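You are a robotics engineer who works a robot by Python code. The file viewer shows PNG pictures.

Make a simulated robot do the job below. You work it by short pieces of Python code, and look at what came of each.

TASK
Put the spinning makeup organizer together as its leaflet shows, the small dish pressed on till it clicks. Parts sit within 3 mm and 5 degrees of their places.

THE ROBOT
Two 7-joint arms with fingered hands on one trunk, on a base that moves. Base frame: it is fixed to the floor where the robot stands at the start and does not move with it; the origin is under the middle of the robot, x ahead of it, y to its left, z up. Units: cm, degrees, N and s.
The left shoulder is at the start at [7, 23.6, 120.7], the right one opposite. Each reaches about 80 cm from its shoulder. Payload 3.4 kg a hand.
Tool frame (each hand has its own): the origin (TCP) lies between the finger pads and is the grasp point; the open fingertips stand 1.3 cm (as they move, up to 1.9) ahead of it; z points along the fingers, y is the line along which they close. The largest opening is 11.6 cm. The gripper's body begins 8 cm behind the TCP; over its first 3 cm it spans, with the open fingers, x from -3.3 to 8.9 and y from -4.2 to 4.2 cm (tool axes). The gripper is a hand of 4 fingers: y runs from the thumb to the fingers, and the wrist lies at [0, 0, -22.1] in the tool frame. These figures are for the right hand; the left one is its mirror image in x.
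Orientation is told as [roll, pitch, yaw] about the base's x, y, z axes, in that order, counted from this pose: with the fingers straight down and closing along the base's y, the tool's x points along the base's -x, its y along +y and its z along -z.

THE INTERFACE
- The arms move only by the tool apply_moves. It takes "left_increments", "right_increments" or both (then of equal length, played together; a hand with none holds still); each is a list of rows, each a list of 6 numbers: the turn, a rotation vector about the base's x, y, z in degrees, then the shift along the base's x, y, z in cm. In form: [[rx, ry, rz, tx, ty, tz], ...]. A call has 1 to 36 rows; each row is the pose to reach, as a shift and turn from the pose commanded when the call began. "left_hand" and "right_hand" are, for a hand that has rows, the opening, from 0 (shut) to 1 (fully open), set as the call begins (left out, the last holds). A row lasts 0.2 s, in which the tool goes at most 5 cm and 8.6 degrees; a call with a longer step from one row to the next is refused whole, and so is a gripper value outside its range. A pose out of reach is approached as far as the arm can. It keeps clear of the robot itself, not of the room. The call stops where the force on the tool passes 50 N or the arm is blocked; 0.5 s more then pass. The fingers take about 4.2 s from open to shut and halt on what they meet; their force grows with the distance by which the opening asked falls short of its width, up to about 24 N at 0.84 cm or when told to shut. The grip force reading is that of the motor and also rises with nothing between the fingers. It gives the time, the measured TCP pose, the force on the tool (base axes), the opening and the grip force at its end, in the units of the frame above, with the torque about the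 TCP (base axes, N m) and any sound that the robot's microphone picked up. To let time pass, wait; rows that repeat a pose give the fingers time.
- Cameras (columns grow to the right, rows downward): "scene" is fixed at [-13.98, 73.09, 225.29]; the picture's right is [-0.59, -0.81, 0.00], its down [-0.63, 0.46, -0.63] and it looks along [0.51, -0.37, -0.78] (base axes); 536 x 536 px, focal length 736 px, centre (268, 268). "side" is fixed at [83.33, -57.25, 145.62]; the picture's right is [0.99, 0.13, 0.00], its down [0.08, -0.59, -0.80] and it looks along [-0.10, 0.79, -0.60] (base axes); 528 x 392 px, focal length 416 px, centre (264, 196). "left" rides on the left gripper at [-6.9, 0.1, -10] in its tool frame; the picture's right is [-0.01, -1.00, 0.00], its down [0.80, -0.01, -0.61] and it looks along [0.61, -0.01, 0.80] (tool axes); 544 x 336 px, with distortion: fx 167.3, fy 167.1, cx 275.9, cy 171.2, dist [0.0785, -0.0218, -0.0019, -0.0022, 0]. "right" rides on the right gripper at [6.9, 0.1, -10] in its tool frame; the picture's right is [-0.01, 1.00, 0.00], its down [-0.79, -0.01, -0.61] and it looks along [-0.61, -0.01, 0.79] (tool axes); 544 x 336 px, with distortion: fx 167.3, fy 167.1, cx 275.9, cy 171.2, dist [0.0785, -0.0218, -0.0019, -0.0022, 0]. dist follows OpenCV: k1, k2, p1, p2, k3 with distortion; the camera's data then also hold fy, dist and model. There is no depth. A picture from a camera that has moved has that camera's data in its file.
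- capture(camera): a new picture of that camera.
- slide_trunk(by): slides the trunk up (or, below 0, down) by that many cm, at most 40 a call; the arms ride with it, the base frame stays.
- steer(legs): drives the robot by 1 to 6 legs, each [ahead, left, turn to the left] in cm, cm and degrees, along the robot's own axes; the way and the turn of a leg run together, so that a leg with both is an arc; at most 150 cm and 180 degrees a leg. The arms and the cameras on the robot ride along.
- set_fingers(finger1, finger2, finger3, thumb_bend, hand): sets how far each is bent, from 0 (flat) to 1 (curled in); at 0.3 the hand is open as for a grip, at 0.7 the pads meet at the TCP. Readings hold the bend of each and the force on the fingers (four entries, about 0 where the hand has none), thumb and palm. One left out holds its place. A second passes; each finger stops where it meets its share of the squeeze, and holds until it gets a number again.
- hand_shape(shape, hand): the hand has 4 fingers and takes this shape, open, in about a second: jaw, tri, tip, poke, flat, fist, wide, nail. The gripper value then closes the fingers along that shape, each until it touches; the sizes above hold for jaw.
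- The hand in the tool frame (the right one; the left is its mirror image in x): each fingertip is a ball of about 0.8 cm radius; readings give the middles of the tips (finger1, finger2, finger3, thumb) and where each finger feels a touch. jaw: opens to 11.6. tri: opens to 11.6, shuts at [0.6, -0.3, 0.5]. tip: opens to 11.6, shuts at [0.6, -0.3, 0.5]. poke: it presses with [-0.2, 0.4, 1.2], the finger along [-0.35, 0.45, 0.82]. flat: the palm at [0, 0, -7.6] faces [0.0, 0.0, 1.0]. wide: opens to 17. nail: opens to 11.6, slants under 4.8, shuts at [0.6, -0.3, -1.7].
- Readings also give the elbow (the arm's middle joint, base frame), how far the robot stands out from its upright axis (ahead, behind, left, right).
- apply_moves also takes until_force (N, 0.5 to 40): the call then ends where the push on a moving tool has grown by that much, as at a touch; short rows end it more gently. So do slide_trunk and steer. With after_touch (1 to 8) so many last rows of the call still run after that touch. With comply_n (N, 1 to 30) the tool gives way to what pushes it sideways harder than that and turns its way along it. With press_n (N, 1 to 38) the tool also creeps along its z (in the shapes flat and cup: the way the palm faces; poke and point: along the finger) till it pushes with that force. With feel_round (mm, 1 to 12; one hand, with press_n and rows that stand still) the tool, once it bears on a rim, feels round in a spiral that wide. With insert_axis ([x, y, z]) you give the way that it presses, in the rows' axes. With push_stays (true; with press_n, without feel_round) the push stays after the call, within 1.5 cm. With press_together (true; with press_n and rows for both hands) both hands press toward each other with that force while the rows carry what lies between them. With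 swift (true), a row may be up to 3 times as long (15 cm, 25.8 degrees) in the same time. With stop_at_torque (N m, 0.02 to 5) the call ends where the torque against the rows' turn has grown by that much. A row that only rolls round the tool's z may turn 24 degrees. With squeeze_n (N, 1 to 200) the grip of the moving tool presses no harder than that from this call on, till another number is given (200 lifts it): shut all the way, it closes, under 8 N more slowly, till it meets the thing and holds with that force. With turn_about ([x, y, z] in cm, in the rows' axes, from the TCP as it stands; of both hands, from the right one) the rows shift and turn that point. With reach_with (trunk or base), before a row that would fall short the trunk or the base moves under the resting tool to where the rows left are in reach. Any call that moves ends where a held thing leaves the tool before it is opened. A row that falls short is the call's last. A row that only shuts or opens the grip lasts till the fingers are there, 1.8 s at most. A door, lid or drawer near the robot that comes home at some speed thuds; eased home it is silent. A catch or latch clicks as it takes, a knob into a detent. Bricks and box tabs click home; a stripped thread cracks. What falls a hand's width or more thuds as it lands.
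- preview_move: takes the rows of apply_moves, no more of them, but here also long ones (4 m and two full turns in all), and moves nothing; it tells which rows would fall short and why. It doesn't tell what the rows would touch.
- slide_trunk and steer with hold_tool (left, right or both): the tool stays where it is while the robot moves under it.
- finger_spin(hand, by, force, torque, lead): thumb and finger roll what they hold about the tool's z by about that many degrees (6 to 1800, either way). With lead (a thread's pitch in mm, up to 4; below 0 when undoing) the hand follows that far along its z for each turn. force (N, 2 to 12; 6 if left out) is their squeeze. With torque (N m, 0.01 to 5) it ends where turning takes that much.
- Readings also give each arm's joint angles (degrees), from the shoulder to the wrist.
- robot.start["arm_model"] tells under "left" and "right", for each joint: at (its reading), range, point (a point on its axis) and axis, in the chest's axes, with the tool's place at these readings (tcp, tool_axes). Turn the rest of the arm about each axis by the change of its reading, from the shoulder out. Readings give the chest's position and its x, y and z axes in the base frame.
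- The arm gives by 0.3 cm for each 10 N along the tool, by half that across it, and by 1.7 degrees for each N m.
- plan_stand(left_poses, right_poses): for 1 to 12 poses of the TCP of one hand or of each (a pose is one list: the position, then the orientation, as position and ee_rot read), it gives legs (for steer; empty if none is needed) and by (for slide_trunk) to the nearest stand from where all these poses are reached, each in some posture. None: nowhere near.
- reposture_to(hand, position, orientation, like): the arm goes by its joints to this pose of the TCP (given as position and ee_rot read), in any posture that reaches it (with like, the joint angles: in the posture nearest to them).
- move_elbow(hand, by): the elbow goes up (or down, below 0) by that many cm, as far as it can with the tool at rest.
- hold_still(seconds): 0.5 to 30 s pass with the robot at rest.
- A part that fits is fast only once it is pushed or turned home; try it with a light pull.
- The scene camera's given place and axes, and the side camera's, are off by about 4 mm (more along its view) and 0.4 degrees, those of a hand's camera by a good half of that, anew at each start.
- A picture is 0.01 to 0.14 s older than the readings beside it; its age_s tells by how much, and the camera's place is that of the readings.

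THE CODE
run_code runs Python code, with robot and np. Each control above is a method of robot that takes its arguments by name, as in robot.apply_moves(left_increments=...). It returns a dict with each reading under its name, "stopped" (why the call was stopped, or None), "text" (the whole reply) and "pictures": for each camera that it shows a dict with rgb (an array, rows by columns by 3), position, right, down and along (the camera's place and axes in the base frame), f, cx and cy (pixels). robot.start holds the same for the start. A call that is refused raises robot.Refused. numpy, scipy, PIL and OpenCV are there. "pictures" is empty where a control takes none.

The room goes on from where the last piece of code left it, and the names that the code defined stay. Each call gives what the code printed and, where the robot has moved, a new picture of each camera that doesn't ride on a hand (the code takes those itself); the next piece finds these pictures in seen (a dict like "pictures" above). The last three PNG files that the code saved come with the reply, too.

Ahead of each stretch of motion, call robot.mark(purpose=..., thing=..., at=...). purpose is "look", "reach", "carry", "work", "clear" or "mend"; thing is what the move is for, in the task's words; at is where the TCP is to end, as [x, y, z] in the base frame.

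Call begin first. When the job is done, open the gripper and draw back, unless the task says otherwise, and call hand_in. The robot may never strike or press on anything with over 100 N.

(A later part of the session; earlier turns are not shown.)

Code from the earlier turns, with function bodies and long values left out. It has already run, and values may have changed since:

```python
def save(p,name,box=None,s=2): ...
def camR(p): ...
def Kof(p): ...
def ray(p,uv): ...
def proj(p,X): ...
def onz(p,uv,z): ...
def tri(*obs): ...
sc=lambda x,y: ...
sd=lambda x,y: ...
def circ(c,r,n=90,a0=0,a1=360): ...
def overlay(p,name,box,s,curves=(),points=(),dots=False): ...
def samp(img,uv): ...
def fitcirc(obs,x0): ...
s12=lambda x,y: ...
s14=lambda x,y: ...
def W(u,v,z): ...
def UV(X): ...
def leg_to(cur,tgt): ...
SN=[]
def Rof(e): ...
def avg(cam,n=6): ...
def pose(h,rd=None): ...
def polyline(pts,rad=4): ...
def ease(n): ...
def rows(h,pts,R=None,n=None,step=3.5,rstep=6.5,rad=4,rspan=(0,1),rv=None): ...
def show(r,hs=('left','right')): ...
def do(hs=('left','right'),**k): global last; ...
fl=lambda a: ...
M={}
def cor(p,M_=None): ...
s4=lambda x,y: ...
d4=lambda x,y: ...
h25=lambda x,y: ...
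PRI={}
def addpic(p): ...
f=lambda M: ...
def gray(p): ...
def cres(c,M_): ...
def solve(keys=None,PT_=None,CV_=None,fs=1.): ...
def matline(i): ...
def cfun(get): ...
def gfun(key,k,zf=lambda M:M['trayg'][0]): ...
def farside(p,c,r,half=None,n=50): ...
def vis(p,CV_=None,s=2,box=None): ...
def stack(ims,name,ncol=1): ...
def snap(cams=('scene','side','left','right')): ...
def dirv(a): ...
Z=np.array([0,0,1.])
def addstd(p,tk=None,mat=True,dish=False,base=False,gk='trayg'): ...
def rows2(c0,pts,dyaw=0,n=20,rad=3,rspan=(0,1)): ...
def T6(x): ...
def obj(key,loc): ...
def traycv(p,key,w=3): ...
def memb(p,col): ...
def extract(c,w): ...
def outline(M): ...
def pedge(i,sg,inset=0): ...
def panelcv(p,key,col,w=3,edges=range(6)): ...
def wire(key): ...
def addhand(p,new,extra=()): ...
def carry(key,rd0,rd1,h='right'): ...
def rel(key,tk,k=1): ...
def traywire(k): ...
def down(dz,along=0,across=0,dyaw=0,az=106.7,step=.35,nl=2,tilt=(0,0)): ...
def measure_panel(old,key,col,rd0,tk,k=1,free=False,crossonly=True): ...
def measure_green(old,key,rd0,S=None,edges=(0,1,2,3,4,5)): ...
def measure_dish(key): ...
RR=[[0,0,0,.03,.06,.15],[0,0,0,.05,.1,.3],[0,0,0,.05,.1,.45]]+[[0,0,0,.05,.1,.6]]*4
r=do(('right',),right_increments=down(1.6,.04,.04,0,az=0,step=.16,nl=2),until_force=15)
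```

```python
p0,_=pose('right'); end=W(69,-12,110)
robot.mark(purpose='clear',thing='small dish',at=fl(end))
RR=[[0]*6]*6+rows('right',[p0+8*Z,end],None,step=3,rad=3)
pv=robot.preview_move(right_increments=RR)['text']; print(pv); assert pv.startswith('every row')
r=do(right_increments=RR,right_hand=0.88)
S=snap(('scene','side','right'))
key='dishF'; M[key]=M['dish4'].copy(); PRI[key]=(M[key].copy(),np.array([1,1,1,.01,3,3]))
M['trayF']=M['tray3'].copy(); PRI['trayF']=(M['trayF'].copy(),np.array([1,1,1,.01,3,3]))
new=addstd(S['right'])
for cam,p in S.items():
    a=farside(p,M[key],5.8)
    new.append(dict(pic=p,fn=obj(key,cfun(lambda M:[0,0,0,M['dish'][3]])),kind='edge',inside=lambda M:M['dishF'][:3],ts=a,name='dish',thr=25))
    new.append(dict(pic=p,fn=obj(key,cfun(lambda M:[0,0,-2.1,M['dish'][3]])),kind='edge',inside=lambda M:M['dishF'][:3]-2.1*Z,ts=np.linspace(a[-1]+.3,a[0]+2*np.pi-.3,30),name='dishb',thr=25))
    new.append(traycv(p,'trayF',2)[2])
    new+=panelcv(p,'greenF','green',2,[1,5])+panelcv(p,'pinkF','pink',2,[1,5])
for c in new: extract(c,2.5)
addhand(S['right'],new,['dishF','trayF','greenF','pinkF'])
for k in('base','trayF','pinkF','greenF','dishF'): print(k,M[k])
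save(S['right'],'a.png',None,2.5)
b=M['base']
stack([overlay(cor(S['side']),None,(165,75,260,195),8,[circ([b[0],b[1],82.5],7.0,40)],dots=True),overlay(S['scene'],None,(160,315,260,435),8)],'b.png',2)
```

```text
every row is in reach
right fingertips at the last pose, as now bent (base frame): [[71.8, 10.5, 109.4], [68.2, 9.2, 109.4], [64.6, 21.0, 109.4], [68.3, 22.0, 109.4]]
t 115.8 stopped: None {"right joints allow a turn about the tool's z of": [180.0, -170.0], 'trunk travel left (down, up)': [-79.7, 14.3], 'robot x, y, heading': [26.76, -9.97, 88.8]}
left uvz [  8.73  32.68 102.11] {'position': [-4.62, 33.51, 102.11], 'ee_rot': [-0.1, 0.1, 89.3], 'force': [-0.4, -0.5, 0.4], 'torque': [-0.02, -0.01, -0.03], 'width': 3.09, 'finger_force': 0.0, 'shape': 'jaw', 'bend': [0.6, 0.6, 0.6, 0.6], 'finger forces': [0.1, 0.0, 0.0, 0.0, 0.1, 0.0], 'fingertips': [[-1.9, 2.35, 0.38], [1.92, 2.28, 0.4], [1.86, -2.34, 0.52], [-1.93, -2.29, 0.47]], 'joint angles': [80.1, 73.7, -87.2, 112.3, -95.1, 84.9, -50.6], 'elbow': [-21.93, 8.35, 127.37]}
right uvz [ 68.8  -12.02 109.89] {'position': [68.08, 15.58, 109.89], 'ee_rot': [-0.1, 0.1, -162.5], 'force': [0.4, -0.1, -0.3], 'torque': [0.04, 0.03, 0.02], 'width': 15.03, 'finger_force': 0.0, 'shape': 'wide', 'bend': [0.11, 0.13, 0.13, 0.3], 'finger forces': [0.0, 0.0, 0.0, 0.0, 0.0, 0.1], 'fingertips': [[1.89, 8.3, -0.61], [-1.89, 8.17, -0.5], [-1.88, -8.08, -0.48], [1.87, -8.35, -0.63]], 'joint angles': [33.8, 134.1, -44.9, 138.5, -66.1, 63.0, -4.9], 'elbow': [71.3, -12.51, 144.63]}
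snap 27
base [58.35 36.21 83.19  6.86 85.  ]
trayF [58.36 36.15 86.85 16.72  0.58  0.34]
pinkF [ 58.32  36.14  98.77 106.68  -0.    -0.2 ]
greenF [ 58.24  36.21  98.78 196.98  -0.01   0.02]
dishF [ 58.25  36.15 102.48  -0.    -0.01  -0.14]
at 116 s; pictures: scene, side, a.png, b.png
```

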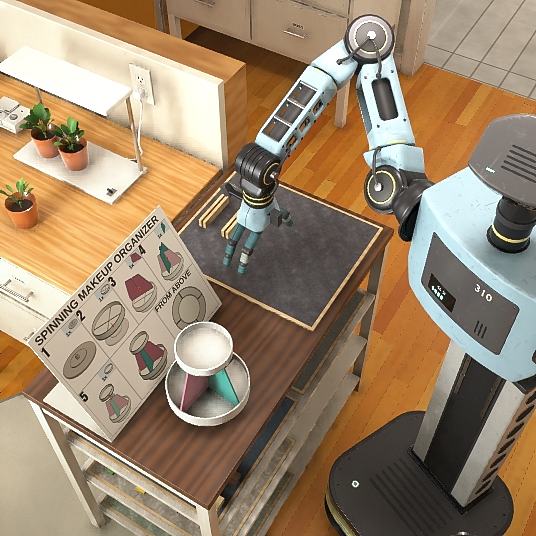

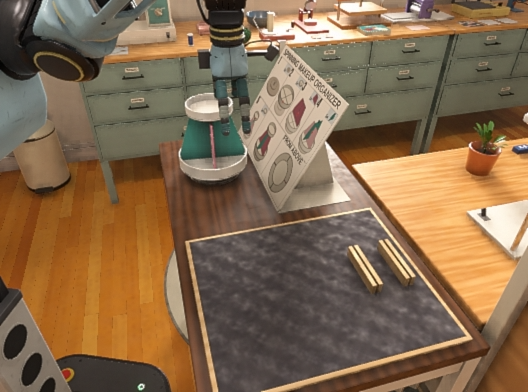

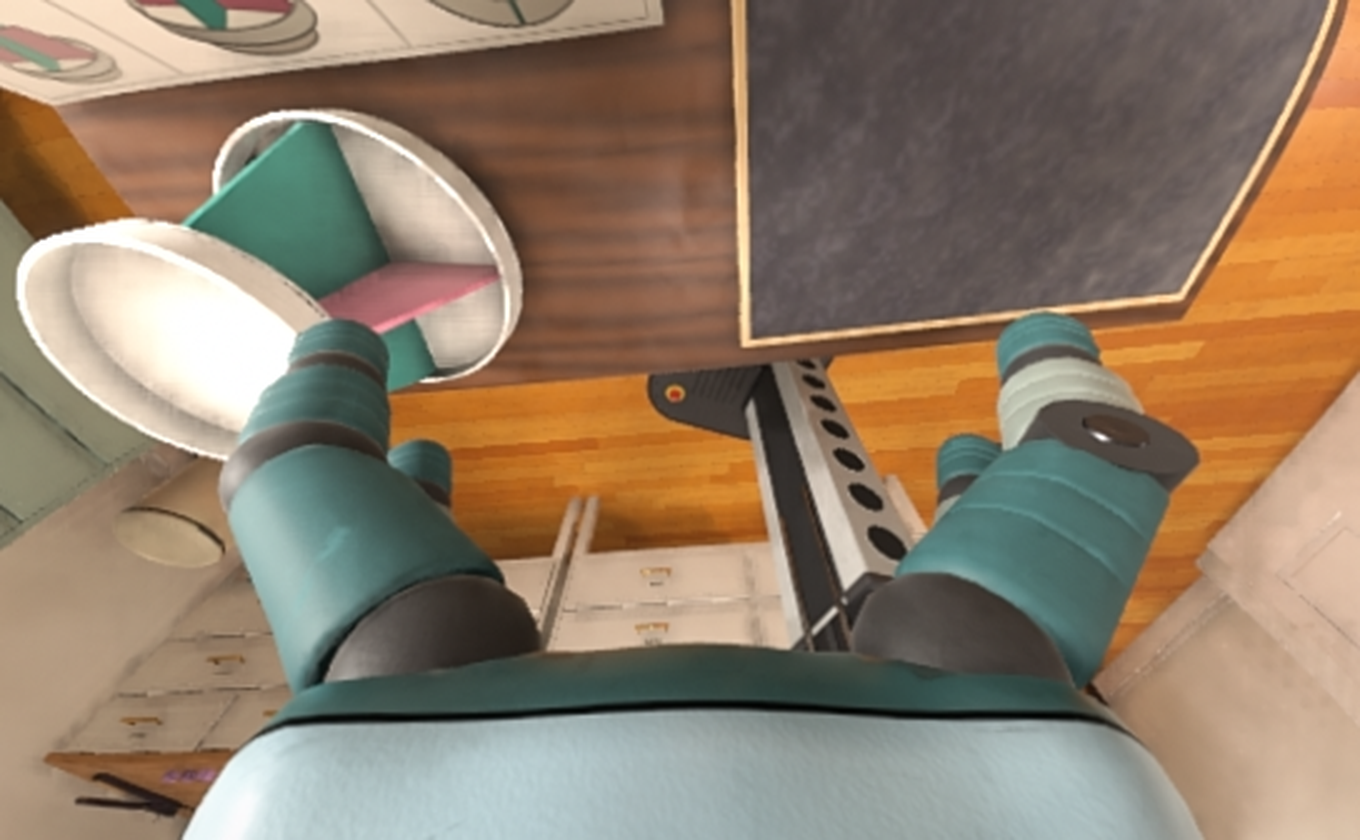

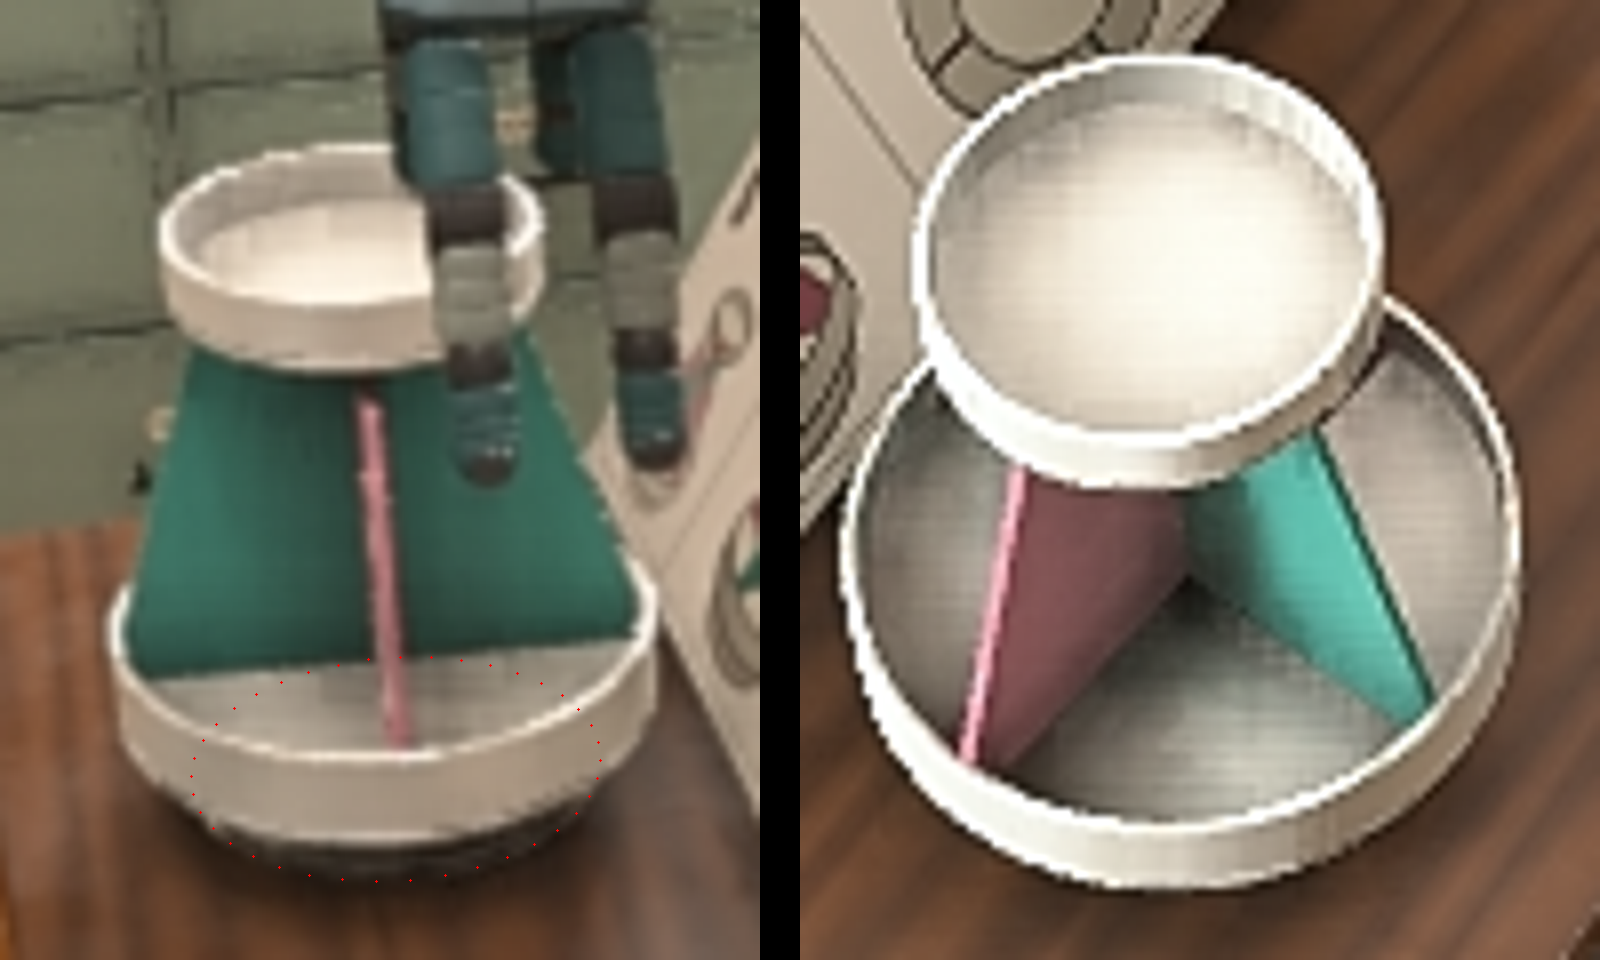

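```python
b=M['base']; print('tray hub bottom',M['mat'][4]+M['tray3'][2]-M['trayg'][0])
overlay(cor(SN[3]['left']),'a.png',(0,130,100,205),12,[circ([b[0],b[1],83.7],3.5),circ([b[0],b[1],83.7],.6,24),circ([b[0],b[1],83.3],3.5),circ([b[0],b[1],85.0],.6,24)],dots=True)
```

```text
tray hub bottom 83.75993142672904
at 116 s; pictures: a.png
```

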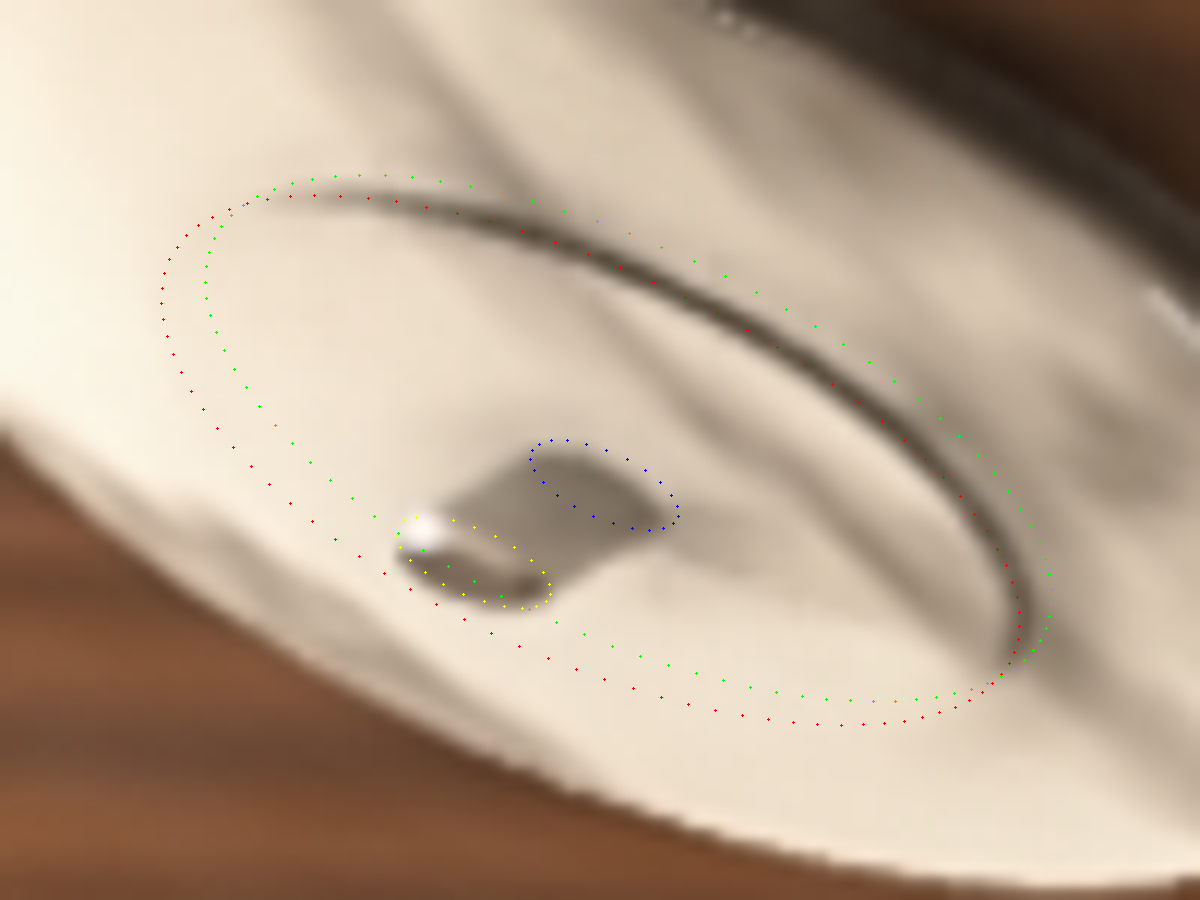

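Request:
hand_in()

```text
Handed in.
```

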